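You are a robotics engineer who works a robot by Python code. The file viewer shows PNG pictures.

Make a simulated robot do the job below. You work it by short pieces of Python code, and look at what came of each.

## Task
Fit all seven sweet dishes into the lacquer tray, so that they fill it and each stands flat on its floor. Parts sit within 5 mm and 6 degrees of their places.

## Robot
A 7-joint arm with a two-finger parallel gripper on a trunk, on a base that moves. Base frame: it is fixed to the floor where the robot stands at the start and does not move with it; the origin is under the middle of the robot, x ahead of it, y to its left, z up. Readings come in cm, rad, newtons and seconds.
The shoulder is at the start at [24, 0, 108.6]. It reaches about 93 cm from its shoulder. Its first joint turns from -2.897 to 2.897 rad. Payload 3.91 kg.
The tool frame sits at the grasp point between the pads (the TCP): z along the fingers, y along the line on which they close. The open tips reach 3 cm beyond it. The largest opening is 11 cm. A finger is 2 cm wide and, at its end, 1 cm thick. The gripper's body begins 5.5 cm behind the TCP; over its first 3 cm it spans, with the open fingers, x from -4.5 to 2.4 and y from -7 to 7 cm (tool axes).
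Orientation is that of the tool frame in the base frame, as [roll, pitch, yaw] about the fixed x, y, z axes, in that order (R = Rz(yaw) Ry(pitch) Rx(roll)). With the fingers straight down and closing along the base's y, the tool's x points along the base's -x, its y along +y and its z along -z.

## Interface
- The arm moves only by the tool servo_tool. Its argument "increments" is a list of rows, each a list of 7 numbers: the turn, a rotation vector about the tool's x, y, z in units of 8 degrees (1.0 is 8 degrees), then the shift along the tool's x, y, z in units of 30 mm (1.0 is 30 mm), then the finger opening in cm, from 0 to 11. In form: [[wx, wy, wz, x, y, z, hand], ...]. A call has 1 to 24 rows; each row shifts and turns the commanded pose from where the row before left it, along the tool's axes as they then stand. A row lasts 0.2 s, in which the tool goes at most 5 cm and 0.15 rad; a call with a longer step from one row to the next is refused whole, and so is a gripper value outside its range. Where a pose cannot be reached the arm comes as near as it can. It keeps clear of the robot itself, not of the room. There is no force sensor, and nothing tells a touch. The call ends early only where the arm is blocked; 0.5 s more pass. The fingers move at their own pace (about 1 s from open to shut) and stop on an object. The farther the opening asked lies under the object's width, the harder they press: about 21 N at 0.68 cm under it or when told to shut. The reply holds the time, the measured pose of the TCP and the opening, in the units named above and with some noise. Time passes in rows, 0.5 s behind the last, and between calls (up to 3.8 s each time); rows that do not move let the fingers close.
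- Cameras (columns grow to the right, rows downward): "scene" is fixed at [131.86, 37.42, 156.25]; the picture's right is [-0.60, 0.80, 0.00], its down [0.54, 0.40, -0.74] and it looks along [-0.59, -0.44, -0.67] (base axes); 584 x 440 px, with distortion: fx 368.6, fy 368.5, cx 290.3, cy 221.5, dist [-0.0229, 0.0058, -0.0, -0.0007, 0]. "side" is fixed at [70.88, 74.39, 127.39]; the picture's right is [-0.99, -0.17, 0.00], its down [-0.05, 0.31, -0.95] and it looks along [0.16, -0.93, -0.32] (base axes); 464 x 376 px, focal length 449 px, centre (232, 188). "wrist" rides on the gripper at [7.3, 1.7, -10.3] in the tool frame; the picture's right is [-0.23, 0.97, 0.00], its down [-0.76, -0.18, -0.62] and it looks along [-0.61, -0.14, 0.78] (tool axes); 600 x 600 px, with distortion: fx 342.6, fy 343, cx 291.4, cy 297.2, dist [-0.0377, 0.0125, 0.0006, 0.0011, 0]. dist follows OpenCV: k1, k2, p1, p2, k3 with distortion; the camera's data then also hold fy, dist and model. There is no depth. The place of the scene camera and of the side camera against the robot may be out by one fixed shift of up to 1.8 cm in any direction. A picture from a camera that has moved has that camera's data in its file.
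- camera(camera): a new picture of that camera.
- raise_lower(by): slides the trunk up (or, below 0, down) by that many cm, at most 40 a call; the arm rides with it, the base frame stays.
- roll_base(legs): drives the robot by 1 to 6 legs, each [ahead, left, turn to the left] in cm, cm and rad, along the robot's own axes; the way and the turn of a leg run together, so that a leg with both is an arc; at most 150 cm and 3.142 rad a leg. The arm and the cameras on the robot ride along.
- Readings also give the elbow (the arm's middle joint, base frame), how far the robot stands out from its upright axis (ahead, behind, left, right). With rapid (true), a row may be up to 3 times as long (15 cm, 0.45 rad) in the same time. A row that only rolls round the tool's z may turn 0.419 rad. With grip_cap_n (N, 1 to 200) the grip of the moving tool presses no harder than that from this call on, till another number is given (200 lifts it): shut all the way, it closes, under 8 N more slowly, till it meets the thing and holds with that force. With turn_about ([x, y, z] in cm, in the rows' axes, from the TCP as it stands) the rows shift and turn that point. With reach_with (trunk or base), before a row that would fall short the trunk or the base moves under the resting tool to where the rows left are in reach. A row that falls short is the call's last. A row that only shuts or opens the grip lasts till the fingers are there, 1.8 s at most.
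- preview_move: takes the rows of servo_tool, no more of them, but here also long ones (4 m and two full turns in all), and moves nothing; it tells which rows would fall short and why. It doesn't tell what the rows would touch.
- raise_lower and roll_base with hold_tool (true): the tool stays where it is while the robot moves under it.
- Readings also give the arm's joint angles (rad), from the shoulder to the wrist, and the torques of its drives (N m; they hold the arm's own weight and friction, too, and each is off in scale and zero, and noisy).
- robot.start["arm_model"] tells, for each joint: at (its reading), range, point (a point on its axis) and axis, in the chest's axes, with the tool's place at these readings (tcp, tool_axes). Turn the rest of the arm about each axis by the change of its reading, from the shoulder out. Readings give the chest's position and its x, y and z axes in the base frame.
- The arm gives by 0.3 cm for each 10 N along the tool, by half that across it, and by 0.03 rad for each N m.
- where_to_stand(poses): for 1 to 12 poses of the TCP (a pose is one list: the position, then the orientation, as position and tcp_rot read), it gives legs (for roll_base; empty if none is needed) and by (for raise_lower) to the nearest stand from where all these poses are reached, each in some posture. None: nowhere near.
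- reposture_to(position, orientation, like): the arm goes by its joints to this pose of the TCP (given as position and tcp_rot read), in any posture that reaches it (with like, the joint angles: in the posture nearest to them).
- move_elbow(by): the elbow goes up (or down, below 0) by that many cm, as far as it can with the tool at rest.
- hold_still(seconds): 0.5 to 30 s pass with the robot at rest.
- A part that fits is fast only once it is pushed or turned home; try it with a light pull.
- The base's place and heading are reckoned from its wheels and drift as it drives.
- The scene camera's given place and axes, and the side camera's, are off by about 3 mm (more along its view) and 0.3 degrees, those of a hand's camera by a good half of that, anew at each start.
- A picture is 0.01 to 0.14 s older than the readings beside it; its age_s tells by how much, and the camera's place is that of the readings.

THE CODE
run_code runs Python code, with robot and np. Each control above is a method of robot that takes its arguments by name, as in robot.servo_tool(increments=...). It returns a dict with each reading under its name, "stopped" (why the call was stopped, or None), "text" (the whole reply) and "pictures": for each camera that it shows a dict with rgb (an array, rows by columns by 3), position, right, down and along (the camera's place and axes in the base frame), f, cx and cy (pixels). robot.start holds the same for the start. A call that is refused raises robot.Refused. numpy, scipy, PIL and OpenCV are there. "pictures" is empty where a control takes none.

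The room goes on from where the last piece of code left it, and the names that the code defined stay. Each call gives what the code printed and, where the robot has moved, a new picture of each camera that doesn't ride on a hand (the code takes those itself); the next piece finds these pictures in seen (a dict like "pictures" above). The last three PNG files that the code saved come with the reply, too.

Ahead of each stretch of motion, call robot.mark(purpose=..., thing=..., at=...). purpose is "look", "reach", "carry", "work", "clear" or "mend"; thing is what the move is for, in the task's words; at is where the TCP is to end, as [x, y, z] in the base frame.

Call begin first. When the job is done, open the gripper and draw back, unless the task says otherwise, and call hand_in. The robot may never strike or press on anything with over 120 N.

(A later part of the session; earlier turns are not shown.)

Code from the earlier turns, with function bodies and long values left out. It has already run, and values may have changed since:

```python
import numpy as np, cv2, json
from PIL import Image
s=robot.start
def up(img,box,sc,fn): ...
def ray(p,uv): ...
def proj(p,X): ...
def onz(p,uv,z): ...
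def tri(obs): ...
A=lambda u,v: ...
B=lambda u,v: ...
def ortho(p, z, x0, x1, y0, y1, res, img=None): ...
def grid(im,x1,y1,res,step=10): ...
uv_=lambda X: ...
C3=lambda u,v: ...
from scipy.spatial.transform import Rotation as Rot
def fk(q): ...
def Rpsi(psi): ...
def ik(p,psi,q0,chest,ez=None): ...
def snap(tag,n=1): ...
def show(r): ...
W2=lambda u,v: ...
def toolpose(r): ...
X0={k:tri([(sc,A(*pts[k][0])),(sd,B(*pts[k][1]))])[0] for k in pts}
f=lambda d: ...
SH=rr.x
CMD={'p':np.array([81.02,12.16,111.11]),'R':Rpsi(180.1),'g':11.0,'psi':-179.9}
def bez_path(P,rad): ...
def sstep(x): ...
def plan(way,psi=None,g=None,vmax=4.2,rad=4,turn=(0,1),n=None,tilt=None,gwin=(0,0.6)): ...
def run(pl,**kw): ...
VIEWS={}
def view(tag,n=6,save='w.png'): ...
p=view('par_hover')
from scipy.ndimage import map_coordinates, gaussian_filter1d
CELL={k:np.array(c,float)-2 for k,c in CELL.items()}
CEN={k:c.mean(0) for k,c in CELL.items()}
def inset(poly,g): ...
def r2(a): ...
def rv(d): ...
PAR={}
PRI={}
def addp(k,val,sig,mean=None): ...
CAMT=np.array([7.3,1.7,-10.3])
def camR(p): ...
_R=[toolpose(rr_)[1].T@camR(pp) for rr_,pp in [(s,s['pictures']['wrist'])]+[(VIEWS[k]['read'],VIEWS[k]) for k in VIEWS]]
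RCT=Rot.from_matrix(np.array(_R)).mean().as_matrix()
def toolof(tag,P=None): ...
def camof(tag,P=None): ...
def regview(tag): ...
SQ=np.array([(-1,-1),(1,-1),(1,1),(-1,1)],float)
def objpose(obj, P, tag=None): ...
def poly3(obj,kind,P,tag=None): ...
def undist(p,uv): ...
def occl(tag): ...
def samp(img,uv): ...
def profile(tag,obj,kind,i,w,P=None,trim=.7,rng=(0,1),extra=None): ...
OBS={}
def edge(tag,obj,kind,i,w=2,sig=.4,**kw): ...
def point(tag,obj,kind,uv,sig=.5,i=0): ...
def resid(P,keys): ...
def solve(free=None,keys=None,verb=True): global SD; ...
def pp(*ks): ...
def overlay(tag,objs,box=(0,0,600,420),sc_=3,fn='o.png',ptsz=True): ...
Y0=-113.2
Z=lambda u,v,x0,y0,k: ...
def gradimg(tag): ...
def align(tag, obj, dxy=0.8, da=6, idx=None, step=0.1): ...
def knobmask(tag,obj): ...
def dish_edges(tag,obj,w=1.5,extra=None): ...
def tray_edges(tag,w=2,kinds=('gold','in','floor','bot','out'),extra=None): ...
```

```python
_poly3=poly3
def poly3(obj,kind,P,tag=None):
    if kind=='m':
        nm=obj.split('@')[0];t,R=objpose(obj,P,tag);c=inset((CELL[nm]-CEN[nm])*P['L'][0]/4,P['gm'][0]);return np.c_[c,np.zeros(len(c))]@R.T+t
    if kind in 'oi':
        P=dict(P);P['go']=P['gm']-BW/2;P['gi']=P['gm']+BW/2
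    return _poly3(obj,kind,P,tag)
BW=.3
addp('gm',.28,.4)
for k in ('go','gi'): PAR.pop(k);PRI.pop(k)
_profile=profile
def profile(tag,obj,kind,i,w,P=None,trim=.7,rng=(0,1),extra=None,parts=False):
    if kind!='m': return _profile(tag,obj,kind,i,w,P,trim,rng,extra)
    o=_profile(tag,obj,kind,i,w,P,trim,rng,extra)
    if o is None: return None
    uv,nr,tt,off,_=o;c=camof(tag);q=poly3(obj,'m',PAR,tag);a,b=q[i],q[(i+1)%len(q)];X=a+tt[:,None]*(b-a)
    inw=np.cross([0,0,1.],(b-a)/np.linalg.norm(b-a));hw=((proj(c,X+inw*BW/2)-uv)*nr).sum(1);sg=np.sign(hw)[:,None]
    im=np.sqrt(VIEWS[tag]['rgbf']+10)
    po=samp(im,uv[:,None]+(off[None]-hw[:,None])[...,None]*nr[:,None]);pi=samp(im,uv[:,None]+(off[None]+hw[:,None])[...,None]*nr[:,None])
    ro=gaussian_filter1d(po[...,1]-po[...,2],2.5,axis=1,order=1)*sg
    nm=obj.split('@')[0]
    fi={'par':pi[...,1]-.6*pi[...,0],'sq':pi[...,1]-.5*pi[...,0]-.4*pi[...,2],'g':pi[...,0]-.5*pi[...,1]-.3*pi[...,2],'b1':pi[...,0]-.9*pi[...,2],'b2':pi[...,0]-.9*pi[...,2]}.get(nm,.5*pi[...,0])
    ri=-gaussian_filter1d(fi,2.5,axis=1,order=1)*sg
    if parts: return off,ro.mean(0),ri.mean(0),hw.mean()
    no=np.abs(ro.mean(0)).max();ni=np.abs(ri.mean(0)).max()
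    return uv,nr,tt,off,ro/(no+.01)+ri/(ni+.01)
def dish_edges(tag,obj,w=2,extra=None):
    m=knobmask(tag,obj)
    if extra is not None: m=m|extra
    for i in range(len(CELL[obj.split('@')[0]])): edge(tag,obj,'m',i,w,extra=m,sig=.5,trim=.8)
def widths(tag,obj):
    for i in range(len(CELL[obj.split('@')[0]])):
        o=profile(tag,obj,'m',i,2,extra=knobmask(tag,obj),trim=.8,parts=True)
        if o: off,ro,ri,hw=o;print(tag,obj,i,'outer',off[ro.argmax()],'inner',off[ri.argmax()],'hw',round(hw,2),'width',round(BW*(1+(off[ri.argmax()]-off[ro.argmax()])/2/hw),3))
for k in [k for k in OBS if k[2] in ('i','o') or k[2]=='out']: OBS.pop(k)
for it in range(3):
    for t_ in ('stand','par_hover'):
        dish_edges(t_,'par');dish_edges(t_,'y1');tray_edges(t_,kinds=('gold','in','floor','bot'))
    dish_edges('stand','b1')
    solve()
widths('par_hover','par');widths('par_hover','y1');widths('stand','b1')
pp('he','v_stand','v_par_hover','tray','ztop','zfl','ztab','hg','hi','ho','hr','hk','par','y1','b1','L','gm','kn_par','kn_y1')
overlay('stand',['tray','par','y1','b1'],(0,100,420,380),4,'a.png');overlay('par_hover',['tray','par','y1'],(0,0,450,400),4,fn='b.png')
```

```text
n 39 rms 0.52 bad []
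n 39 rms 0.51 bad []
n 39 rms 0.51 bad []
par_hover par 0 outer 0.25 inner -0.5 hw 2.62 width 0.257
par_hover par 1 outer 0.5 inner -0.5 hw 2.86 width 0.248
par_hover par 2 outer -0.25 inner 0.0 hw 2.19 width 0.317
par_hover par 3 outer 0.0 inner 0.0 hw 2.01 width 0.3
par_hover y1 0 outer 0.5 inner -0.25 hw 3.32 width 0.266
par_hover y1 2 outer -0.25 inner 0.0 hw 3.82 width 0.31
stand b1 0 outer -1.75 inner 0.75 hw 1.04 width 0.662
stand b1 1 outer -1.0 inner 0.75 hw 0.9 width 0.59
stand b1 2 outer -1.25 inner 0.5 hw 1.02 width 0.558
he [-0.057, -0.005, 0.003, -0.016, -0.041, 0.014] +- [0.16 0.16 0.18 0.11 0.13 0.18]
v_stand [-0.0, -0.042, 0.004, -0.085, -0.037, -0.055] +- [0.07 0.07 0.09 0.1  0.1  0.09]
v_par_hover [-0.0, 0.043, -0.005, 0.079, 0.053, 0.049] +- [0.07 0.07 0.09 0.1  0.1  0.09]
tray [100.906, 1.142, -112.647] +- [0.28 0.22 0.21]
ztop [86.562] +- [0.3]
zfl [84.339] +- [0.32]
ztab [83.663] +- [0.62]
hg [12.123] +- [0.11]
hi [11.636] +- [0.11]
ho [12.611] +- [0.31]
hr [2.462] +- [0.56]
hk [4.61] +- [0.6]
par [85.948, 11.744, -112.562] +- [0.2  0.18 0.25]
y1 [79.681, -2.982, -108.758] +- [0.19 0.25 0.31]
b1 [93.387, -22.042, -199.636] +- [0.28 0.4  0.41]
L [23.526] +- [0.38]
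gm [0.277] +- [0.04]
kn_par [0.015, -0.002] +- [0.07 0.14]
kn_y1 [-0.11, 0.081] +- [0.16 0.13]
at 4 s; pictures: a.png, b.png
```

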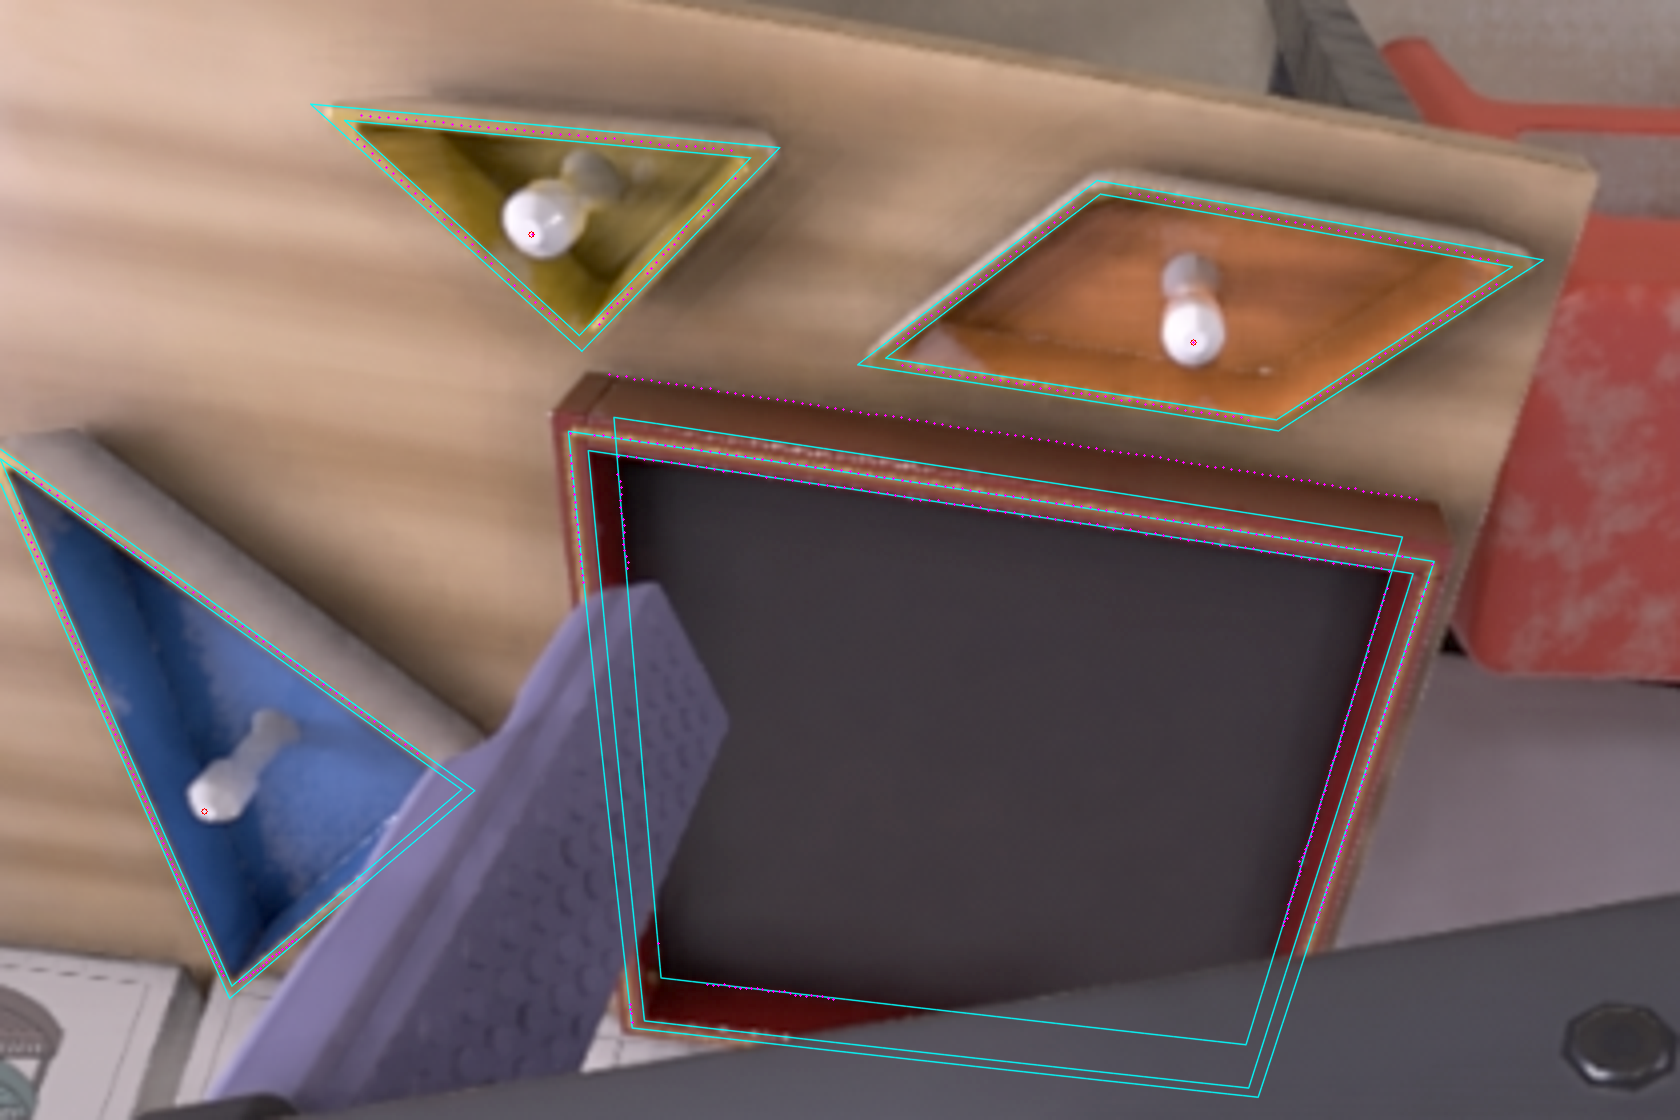

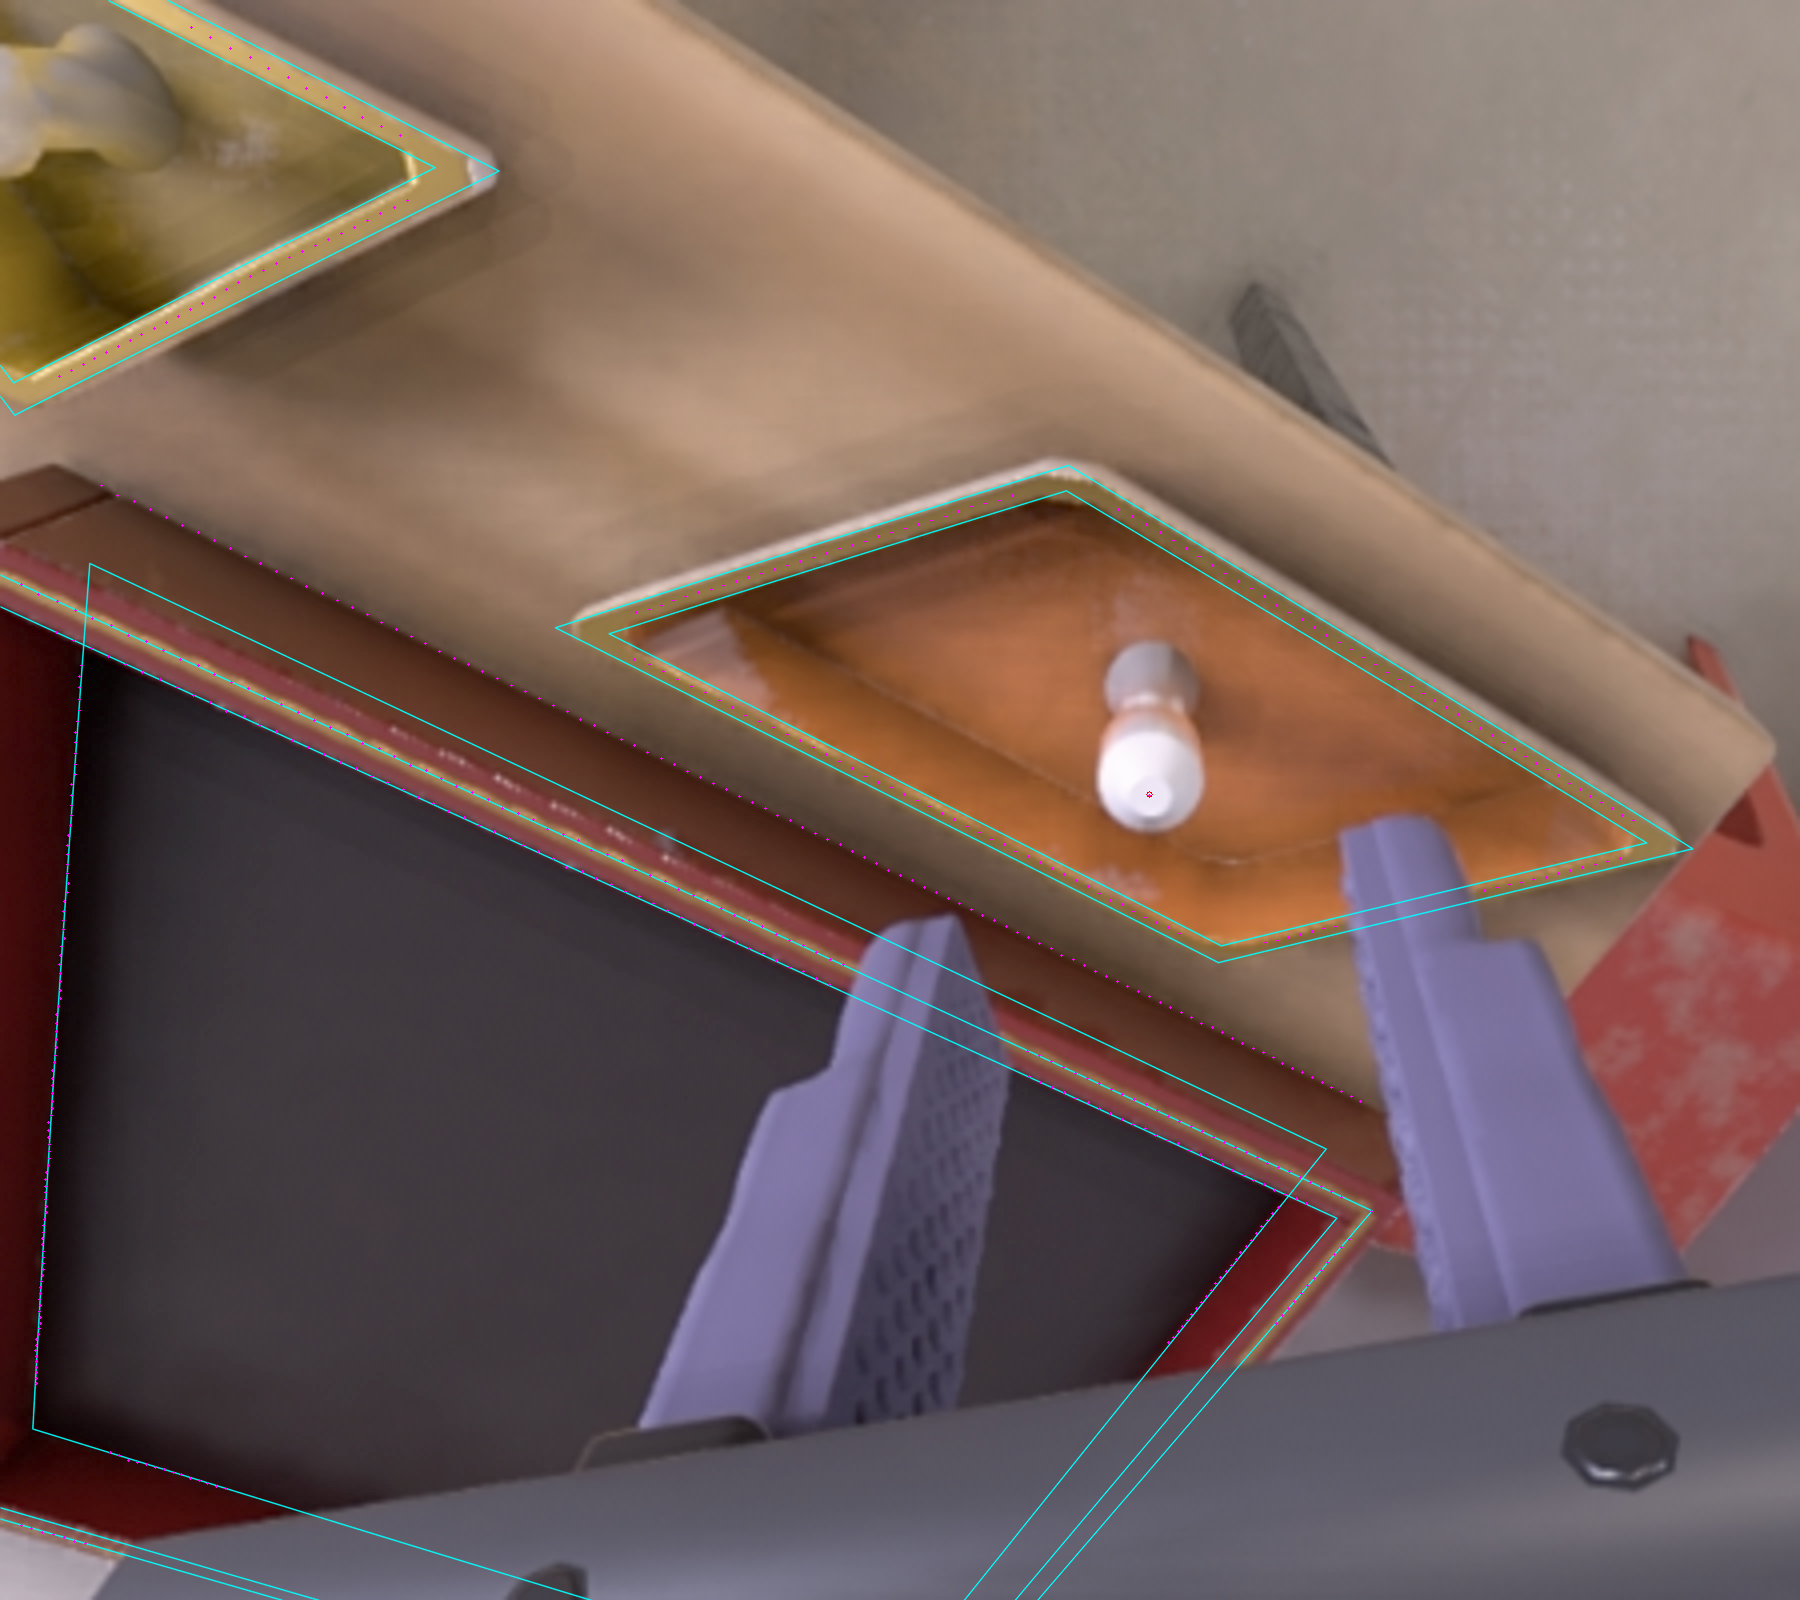

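```python
def offs(tag):
    t,R=toolof(tag);c=VIEWS[tag]['cmd'];return t-c['p'],np.degrees(Rot.from_matrix(R@c['R'].T).as_rotvec())
print(offs('stand'),offs('par_hover'))
def knob(obj): return poly3(obj,'knob',PAR)[0]
def grasp(xy,z,psi=None,g=3.4):
    pl=plan([[xy[0],xy[1],z+2.5],[xy[0],xy[1],z]],psi=psi,g=g,vmax=2.2,rad=2,turn=(0,.7))
    pl['rows'].append([0,0,0,0,0,0,0.0]);pl['g']=0.0
    return run(pl)
k=knob('par');d=offs('par_hover')[0]
r=grasp(k[:2]-d[:2],89.7)
p=view('par_grip')
```

```text
(array([ 0.03, -0.05,  0.  ]), array([0.1 , 0.  , 0.06])) (array([-0.17,  0.04,  0.11]), array([-0.  , -0.07,  0.18]))
t 5.7 rows 7 cmd [86.11 11.69 89.7 ] read-cmd [-0.21  0.07  0.12] rot [-0.07  0.1  -0.03] gap 0.0 q [-1.532, 1.67, 1.593, 1.969, 1.487, 1.513, 2.361] el [51.93, 23.68, 112.18] chest [37.05, -12.14, 108.6] []
at 6 s; pictures: scene, side, w.png
```

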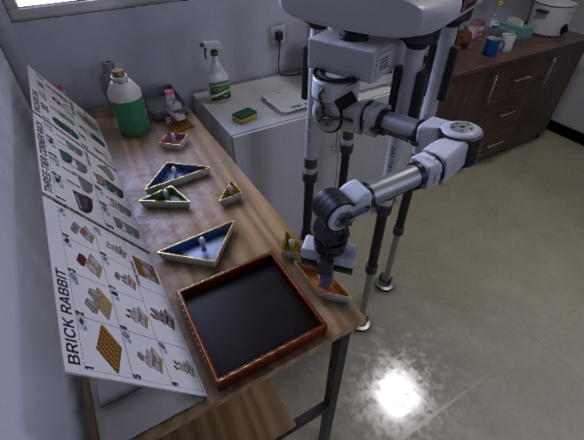

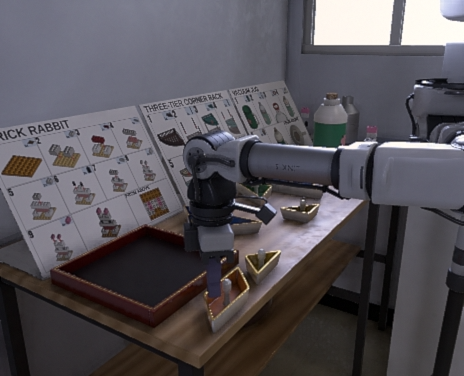

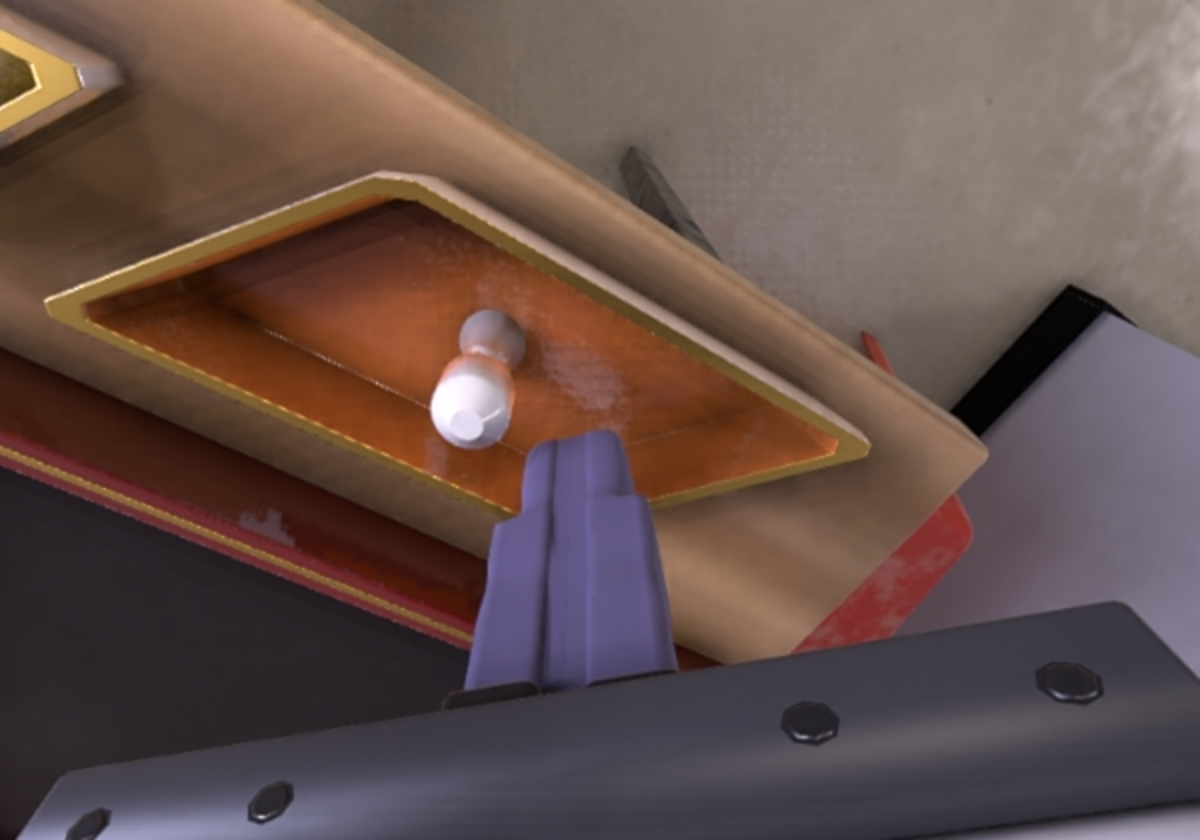

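```python
regview('par_grip')
c=camof('par_grip')
zr=PAR['ztab'][0]+PAR['hr'][0]
q=onz(c,[W2(862,450),W2(395,182),W2(55,308)],zr);print(q)
kk=onz(c,[W2(466,424)],PAR['ztab'][0]+PAR['hk'][0]);print('knob',kk)
cen=(q[0]+q[2])/2;d_=q[1]-q[0]
addp('par@2',[cen[0],cen[1],np.degrees(np.arctan2(d_[1],d_[0]))],[3,3,20]);print(PAR['par@2'])
align('par_grip','par@2',dxy=.6,da=4)
point('par_grip','par@2','knob',W2(466,424))
for it in range(3):
    dish_edges('par_grip','par@2',w=4 if it==0 else 2);tray_edges('par_grip',w=4 if it==0 else 2,kinds=('gold','in','bot'));dish_edges('par_grip','y1',w=4)
    solve()
widths('par_grip','par@2')
pp('he','v_stand','v_par_hover','v_par_grip','tray','ztop','zfl','ztab','hg','hi','ho','hr','hk','par','par@2','y1','b1','L','gm','kn_par','kn_y1')
overlay('par_grip',['tray','par@2','y1'],(0,0,500,400),3,fn='b.png')
t,R=toolof('par_grip');print(R.T@(knob('par')-t),R.T@(knob('par@2')-t))
up(seen['side']['rgb'],(160,220,300,350),8,'a.png');up(seen['scene']['rgb'],(270,220,380,330),10,'c.png')
```

```text
[[84.75 17.72 86.12]
 [80.72  7.57 86.12]
 [83.65  0.72 86.12]]
knob [[84.19  9.19 88.27]]
[  84.2     9.22 -111.67]
align par@2 (np.float64(0.9844212433721511), np.float64(0.0), array([-0., -0.,  0.]))
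n 48 rms 0.48 bad []
n 48 rms 0.48 bad []
n 48 rms 0.48 bad []
par_grip par@2 0 outer 0.25 inner -0.5 hw 3.92 width 0.271
par_grip par@2 1 outer 0.5 inner -1.25 hw 4.71 width 0.244
par_grip par@2 2 outer -0.25 inner 0.0 hw 2.98 width 0.313
par_grip par@2 3 outer 0.0 inner 0.0 hw 2.84 width 0.3
he [-0.05, -0.02, 0.004, -0.032, -0.047, 0.015] +- [0.16 0.16 0.18 0.1  0.12 0.18]
v_stand [-0.011, -0.038, -0.0, -0.086, -0.035, -0.05] +- [0.07 0.07 0.09 0.1  0.1  0.09]
v_par_hover [-0.02, 0.052, 0.002, 0.083, 0.058, 0.047] +- [0.06 0.07 0.06 0.09 0.1  0.09]
v_par_grip [0.031, -0.013, -0.003, 0.006, -0.006, -0.003] +- [0.06 0.07 0.08 0.11 0.12 0.1 ]
tray [100.895, 1.14, -112.654] +- [0.26 0.21 0.21]
ztop [86.551] +- [0.25]
zfl [84.321] +- [0.26]
ztab [83.808] +- [0.34]
hg [12.126] +- [0.09]
hi [11.645] +- [0.08]
ho [12.692] +- [0.14]
hr [2.426] +- [0.28]
hk [4.501] +- [0.33]
par [85.89, 11.743, -112.573] +- [0.18 0.17 0.24]
par@2 [84.195, 9.189, -111.642] +- [0.18 0.18 0.23]
y1 [79.651, -2.924, -108.765] +- [0.18 0.21 0.31]
b1 [93.304, -21.915, -199.627] +- [0.25 0.3  0.41]
L [23.404] +- [0.3]
gm [0.271] +- [0.03]
kn_par [0.01, 0.017] +- [0.03 0.09]
kn_y1 [-0.078, 0.098] +- [0.11 0.09]
[0.05 0.2  1.45] [ 2.52 -1.61  1.46]
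at 6 s; pictures: b.png, a.png, c.png
```

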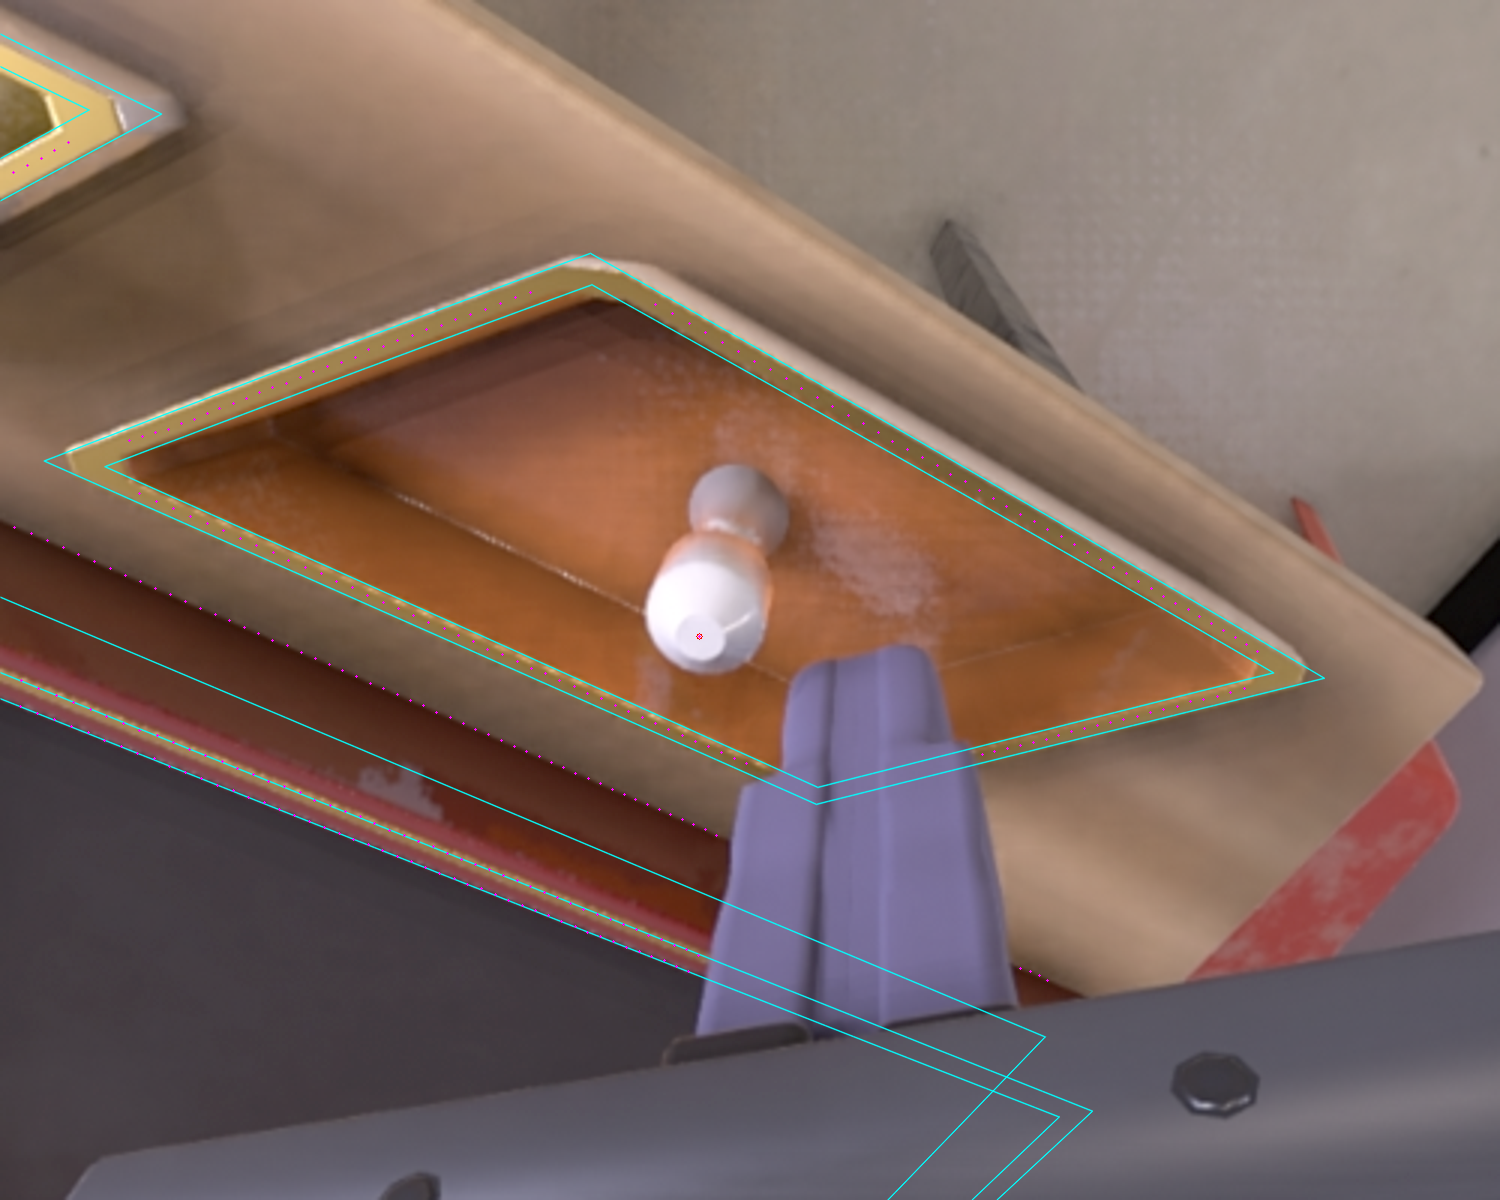

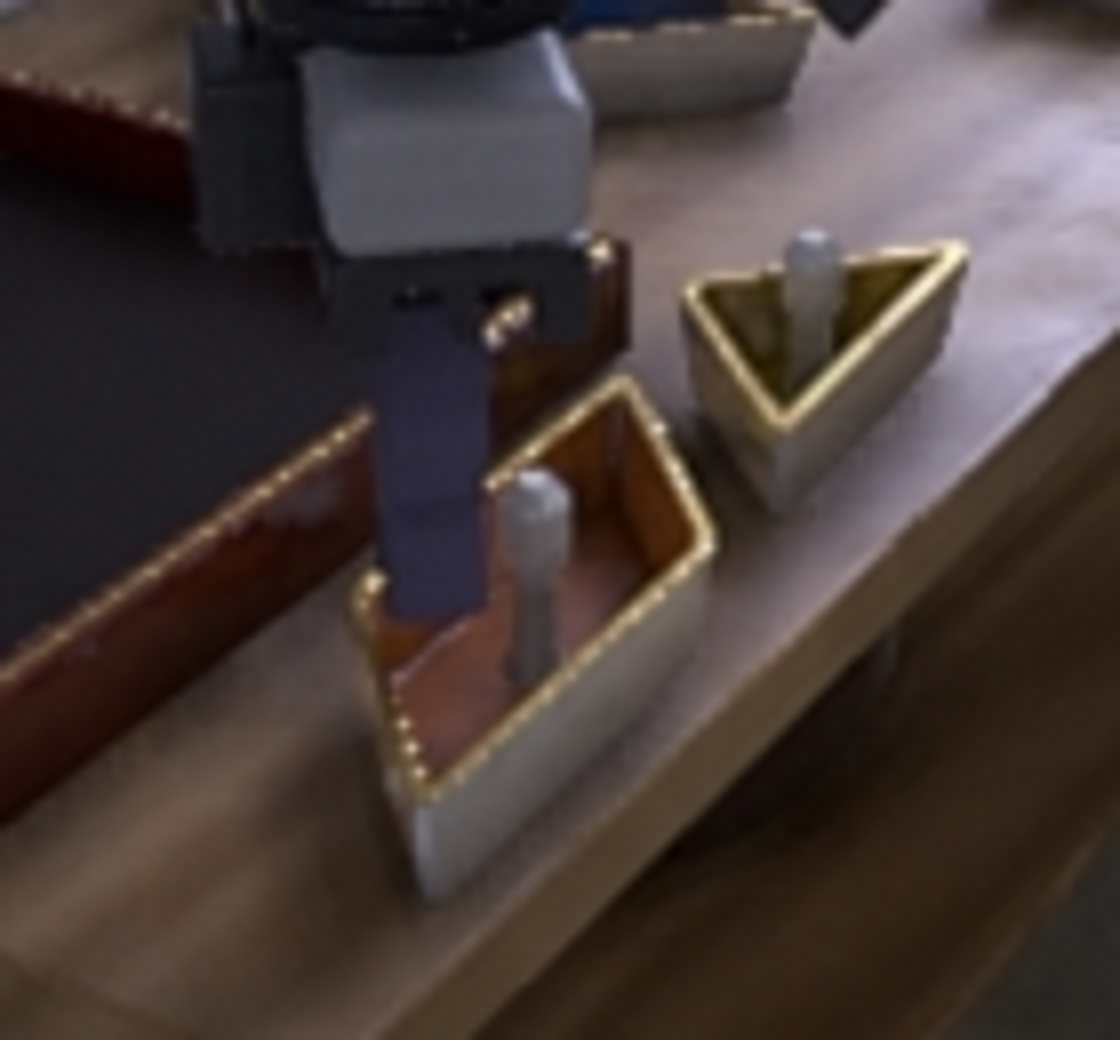

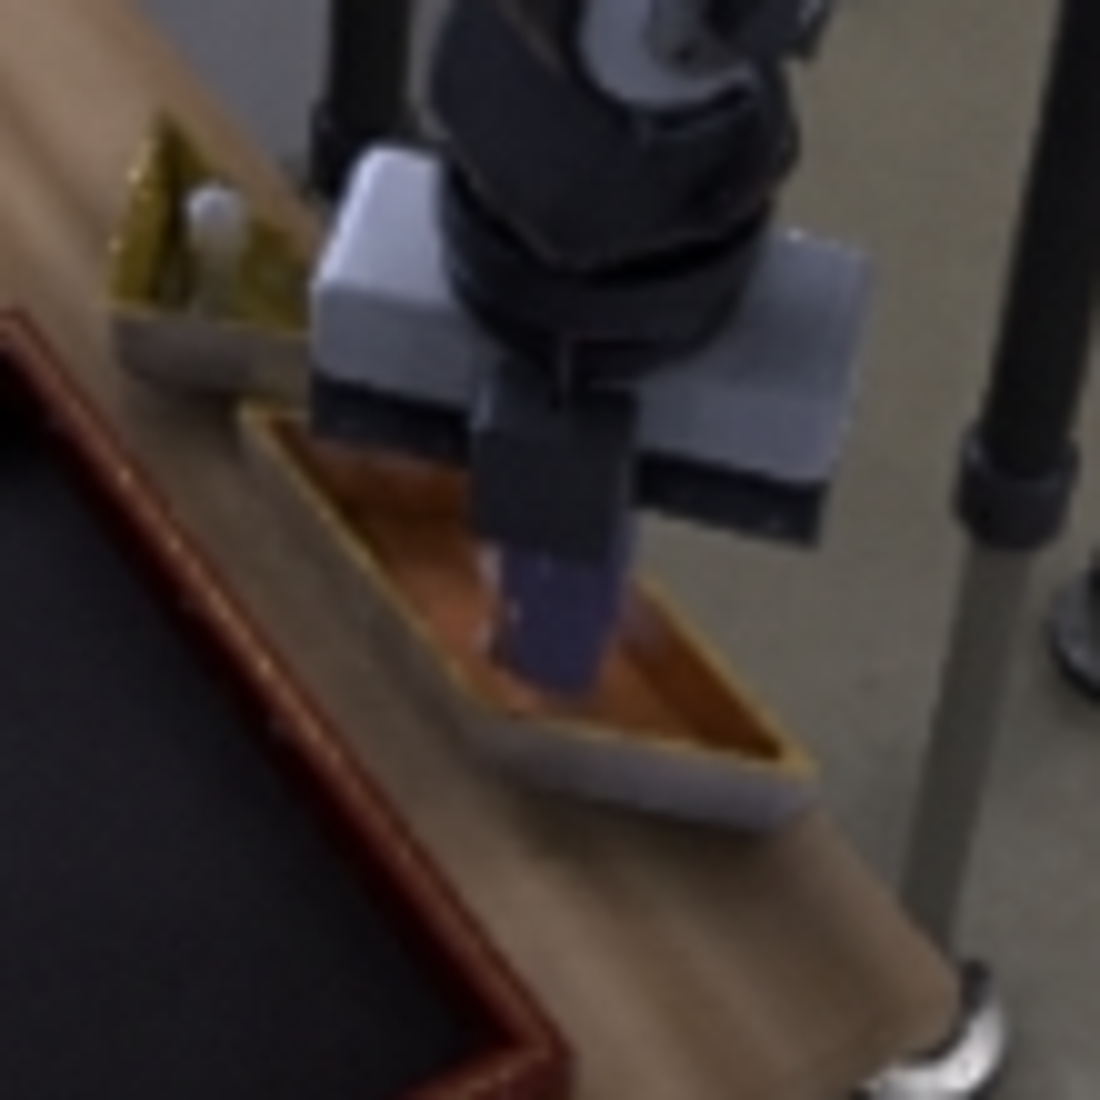

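```python
print(r['text'])
d=(offs('par_grip')[0]+offs('par_hover')[0])/2;print(offs('par_grip'))
k=knob('par@2');tg=k[:2]-d[:2]
robot.mark(purpose='mend',thing='orange parallelogram sweet dish',at=[float(k[0]),float(k[1]),88.9])
c0=CMD['p']
pl=plan([[c0[0],c0[1],92.6],[tg[0],tg[1],92.6]],psi=-112,g=2.4,vmax=2,rad=1.2,turn=(.15,1),gwin=(.3,.31))
print(np.round(pl['ps'],2),[x[6] for x in pl['rows']]);print(robot.preview_move(increments=pl['rows'])['text'])
r=run(pl)
p=view('par_hover2')
```

```text
time_s: 5.7
position: [85.9, 11.76, 89.82]
tcp_rot: [-3.141, -0.002, -2.793]
finger_gap: 0.0
joint angles: [-1.532, 1.67, 1.593, 1.969, 1.487, 1.513, 2.361]
joint torques: [-0.95, 14.63, -9.02, -0.04, 0.06, 0.0, 0.18]
elbow: [51.93, 23.68, 112.18]
joints allow a turn about the tool's z of: [0.524, -5.411]
trunk travel left (down, up): [-60.1, 8.1]
robot x, y, heading: [23.05, -12.47, 0.003]
stands out: [67.8, 34.0, 42.3, 34.0]
chest position: [37.05, -12.14, 108.6]
chest axes: [[1.0, 0.0036, 0.0], [-0.0036, 1.0, 0.0], [0.0, 0.0, 1.0]]
(array([-0.09, -0.13,  0.06]), array([-0.08,  0.04,  0.04]))
[[86.11 11.69 89.81]
 [86.11 11.69 90.16]
 [86.11 11.69 90.73]
 [86.11 11.69 91.41]
 [86.03 11.57 92.08]
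 [85.73 11.16 92.52]
 [85.34 10.61 92.6 ]
 [84.94 10.05 92.6 ]
 [84.61  9.58 92.6 ]
 [84.41  9.31 92.6 ]
 [84.34  9.21 92.6 ]] [0.0, 0.0, 0.0, 2.4, 2.4, 2.4, 2.4, 2.4, 2.4, 2.4, 2.4]
every row is in reach
t 8.2 rows 11 cmd [84.34  9.21 92.6 ] read-cmd [-0.21  0.14  0.06] rot [ 0.28 -0.08  0.22] gap 2.39 q [-1.56, 1.756, 1.559, 2.063, 1.405, 1.496, 1.459] el [50.64, 23.21, 115.24] chest [37.04, -12.14, 108.6] []
at 8 s; pictures: scene, side, w.png
```

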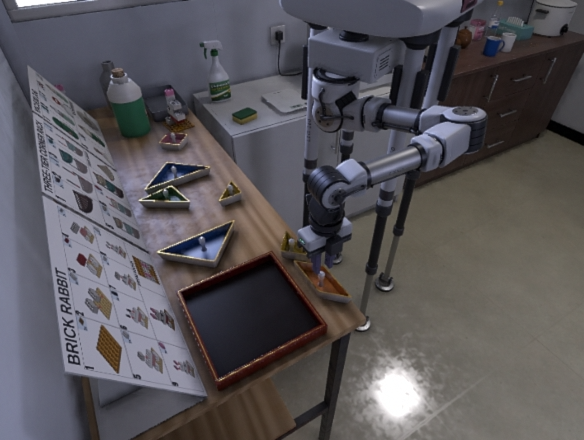

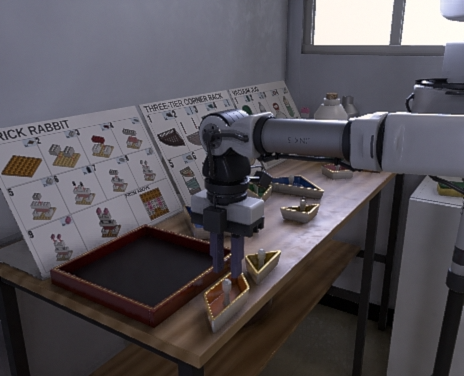

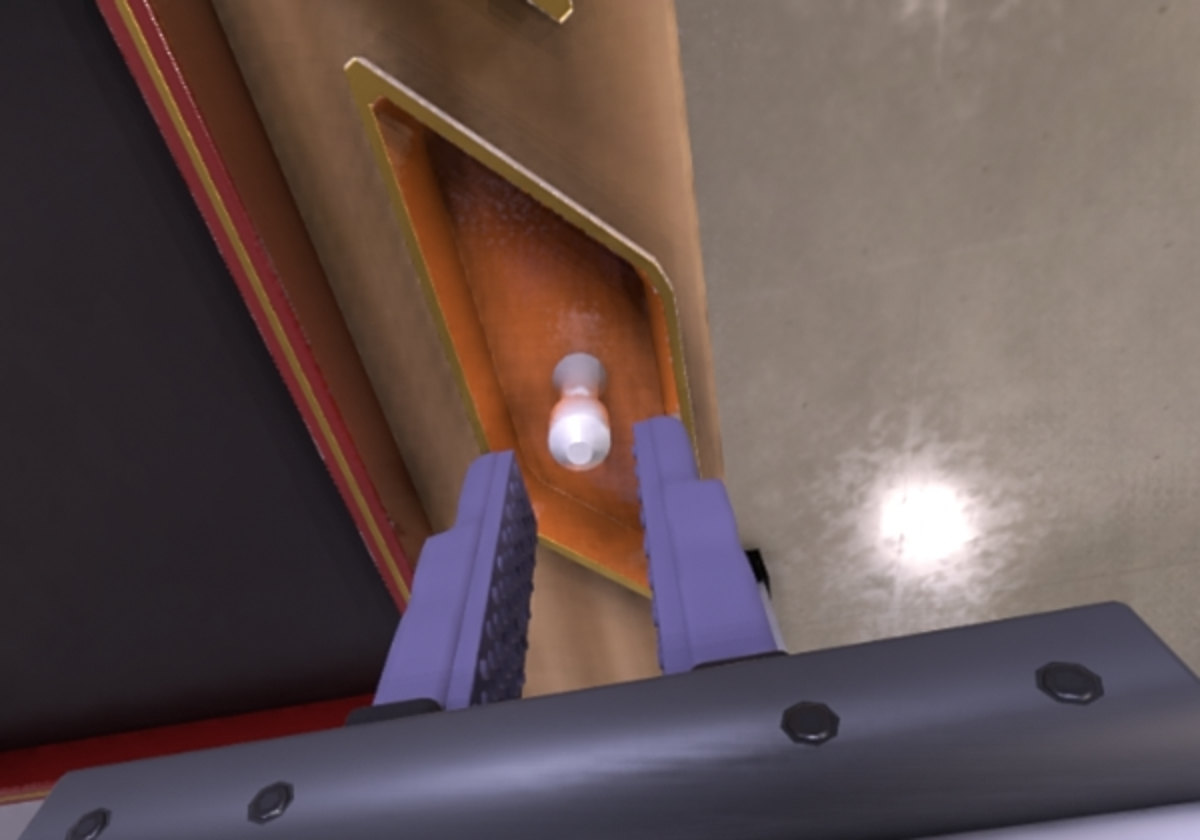

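```python
tag='par_hover2';regview(tag)
point(tag,'par@2','knob',W2(579,450),sig=.7)
for it in range(3):
    dish_edges(tag,'par@2',w=4 if it==0 else 2);tray_edges(tag,w=5 if it==0 else 2,kinds=('gold','in','bot','floor'))
    solve()
pp('he','v_stand','v_par_hover','v_par_grip','v_par_hover2','tray','ztop','zfl','ztab','hg','hi','ho','hr','hk','par@2','L','gm','kn_par')
t,R=toolof(tag);print('knob in tool',R.T@(knob('par@2')-t),offs(tag))
c=camof(tag);box=(210,170,380,300);im=np.array(Image.fromarray(p['rgb']).crop(box).resize((170*8,130*8),Image.BICUBIC))
for x in(-1,1):
  for y in (-2.2,-1.2,1.2,2.2):
    u=(proj(c,t+R@[x,y,3])[0]-box[:2]+.5)*8;cv2.circle(im,(int(u[0]),int(u[1])),4,(0,255,0),1)
Image.fromarray(im).save('a.png')
overlay(tag,['tray','par@2','y1'],(0,0,450,420),3,fn='b.png')
```

```text
n 58 rms 0.51 bad []
n 58 rms 0.51 bad []
n 58 rms 0.51 bad []
he [-0.112, 0.023, 0.002, -0.081, -0.052, 0.008] +- [0.11 0.1  0.18 0.1  0.11 0.18]
v_stand [-0.016, -0.047, 0.007, -0.102, -0.047, -0.08] +- [0.07 0.07 0.08 0.1  0.1  0.08]
v_par_hover [0.004, 0.031, 0.003, 0.074, 0.037, 0.022] +- [0.05 0.05 0.05 0.09 0.09 0.08]
v_par_grip [0.034, 0.015, 0.03, 0.016, -0.015, -0.019] +- [0.05 0.06 0.06 0.11 0.11 0.1 ]
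v_par_hover2 [-0.023, 0.001, -0.041, -0.024, 0.057, 0.072] +- [0.08 0.08 0.06 0.11 0.1  0.09]
tray [100.986, 1.179, -112.703] +- [0.15 0.13 0.2 ]
ztop [86.522] +- [0.22]
zfl [84.287] +- [0.23]
ztab [83.609] +- [0.26]
hg [12.143] +- [0.07]
hi [11.65] +- [0.07]
ho [12.603] +- [0.1]
hr [2.681] +- [0.14]
hk [4.793] +- [0.15]
par@2 [84.232, 9.301, -111.685] +- [0.1  0.1  0.22]
L [23.356] +- [0.27]
gm [0.268] +- [0.03]
kn_par [0.023, -0.006] +- [0.03 0.04]
knob in tool [ 0.06 -0.02  4.32] (array([-0.14,  0.12,  0.12]), array([ 0.2 , -0.2 ,  0.17]))
at 8 s; pictures: a.png, b.png
```

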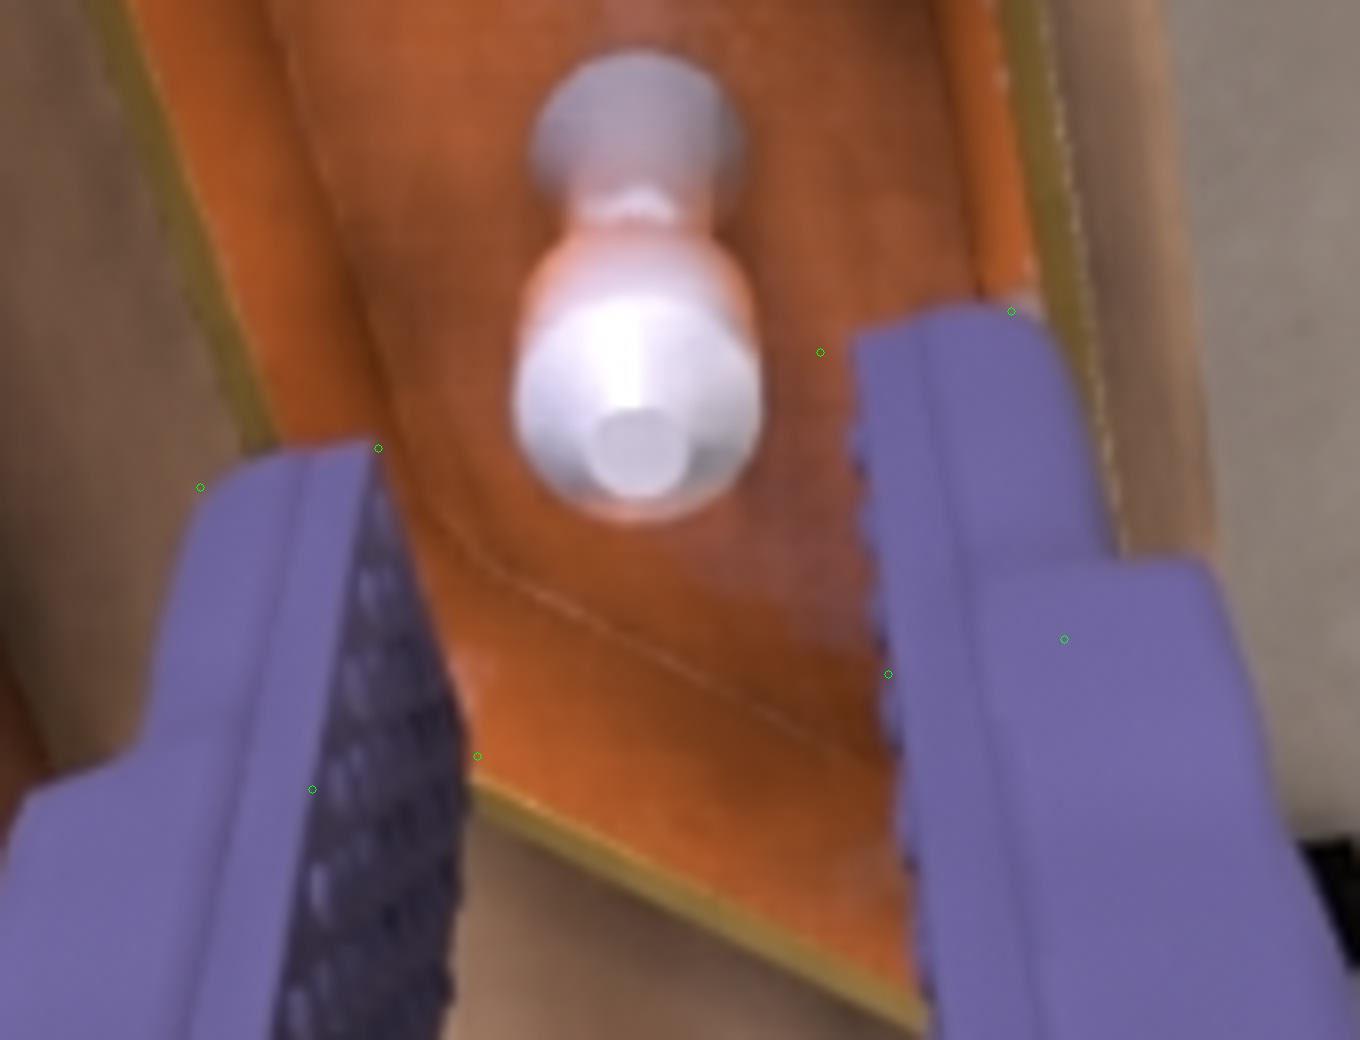

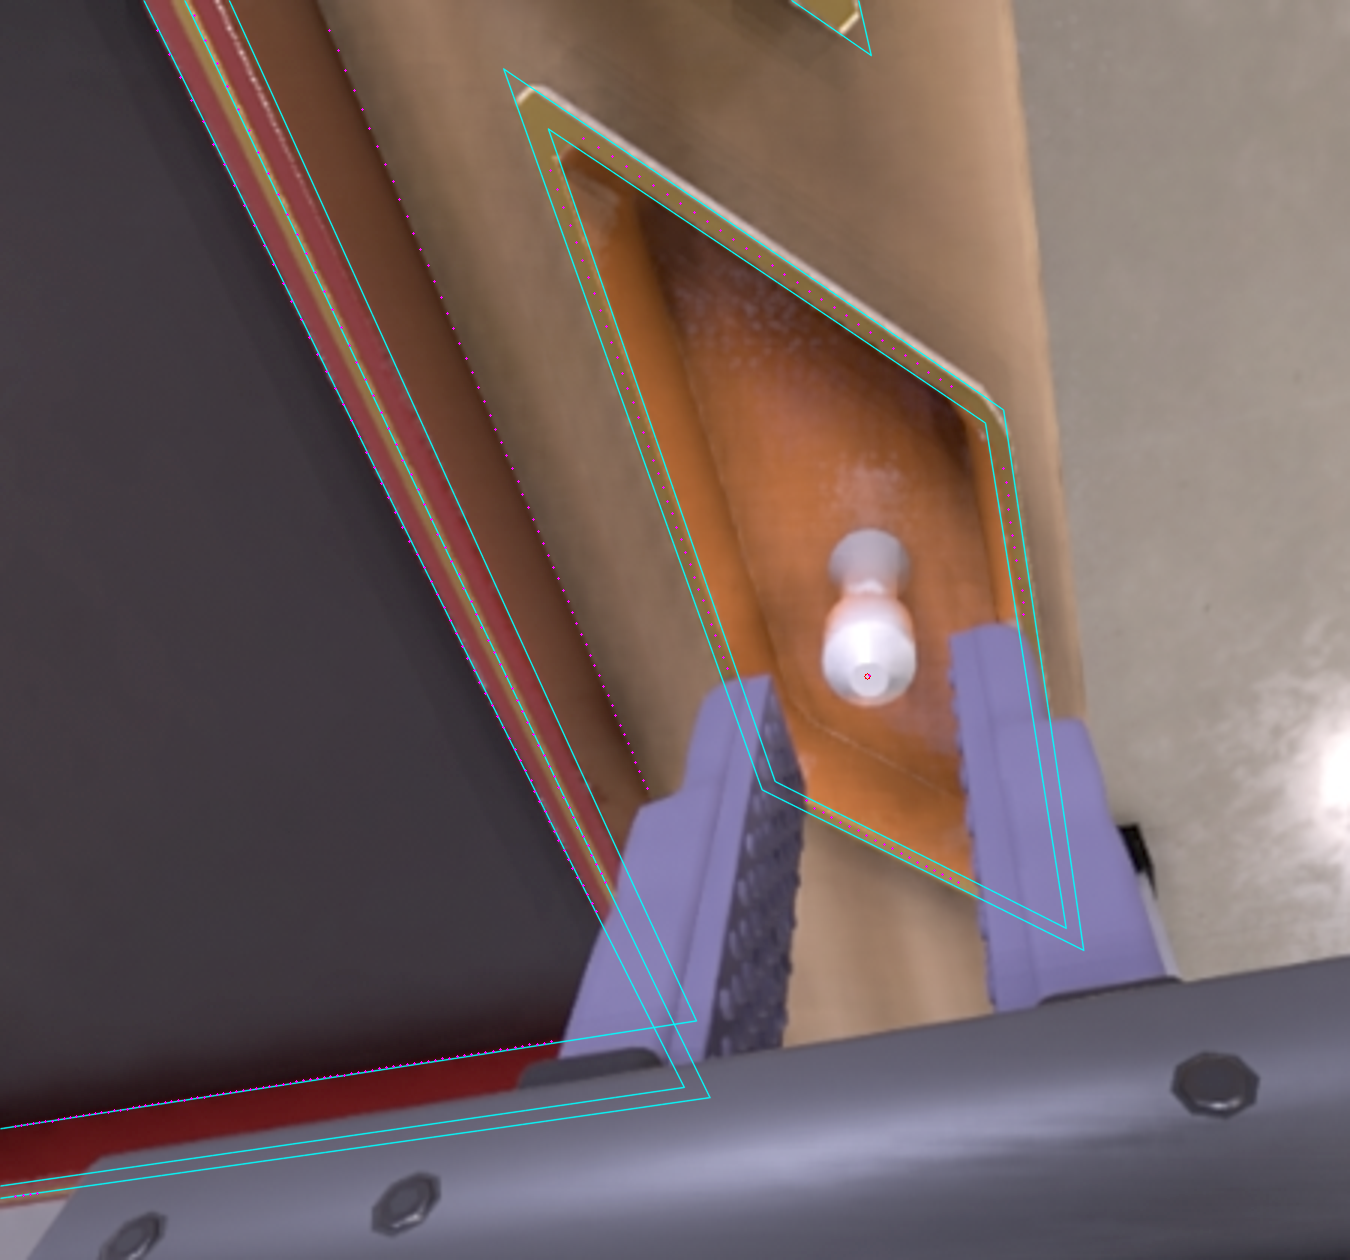

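```python
c0=CMD['p'];sh=CMD['R']@[.03,-.06,0]
pl=plan([[c0[0]+sh[0],c0[1]+sh[1],88.85]],vmax=1.4)
r=run(pl)
p=view('par_pre')
tag='par_pre';regview(tag)
for it in range(2):
    dish_edges(tag,'par@2',w=4 if it==0 else 2);tray_edges(tag,w=5 if it==0 else 2,kinds=('gold','in','bot','floor'))
    solve()
t,R=toolof(tag);print('knob in tool',R.T@(knob('par@2')-t),offs(tag))
overlay(tag,['tray','par@2','y1'],(0,0,450,420),3,fn='w.png')
```

```text
t 9.7 rows 6 cmd [84.39  9.16 88.85] read-cmd [-0.07  0.14 -0.02] rot [ 0.28 -0.08  0.04] gap 2.39 q [-1.55, 1.712, 1.634, 2.07, 1.48, 1.449, 1.447] el [50.95, 23.36, 113.44] chest [37.05, -12.14, 108.6] []
n 65 rms 0.59 bad []
n 65 rms 0.61 bad []
knob in tool [-0.03  0.14  0.44] (array([-0.07,  0.03,  0.04]), array([ 0.21, -0.04,  0.01]))
at 10 s; pictures: scene, side, w.png
```

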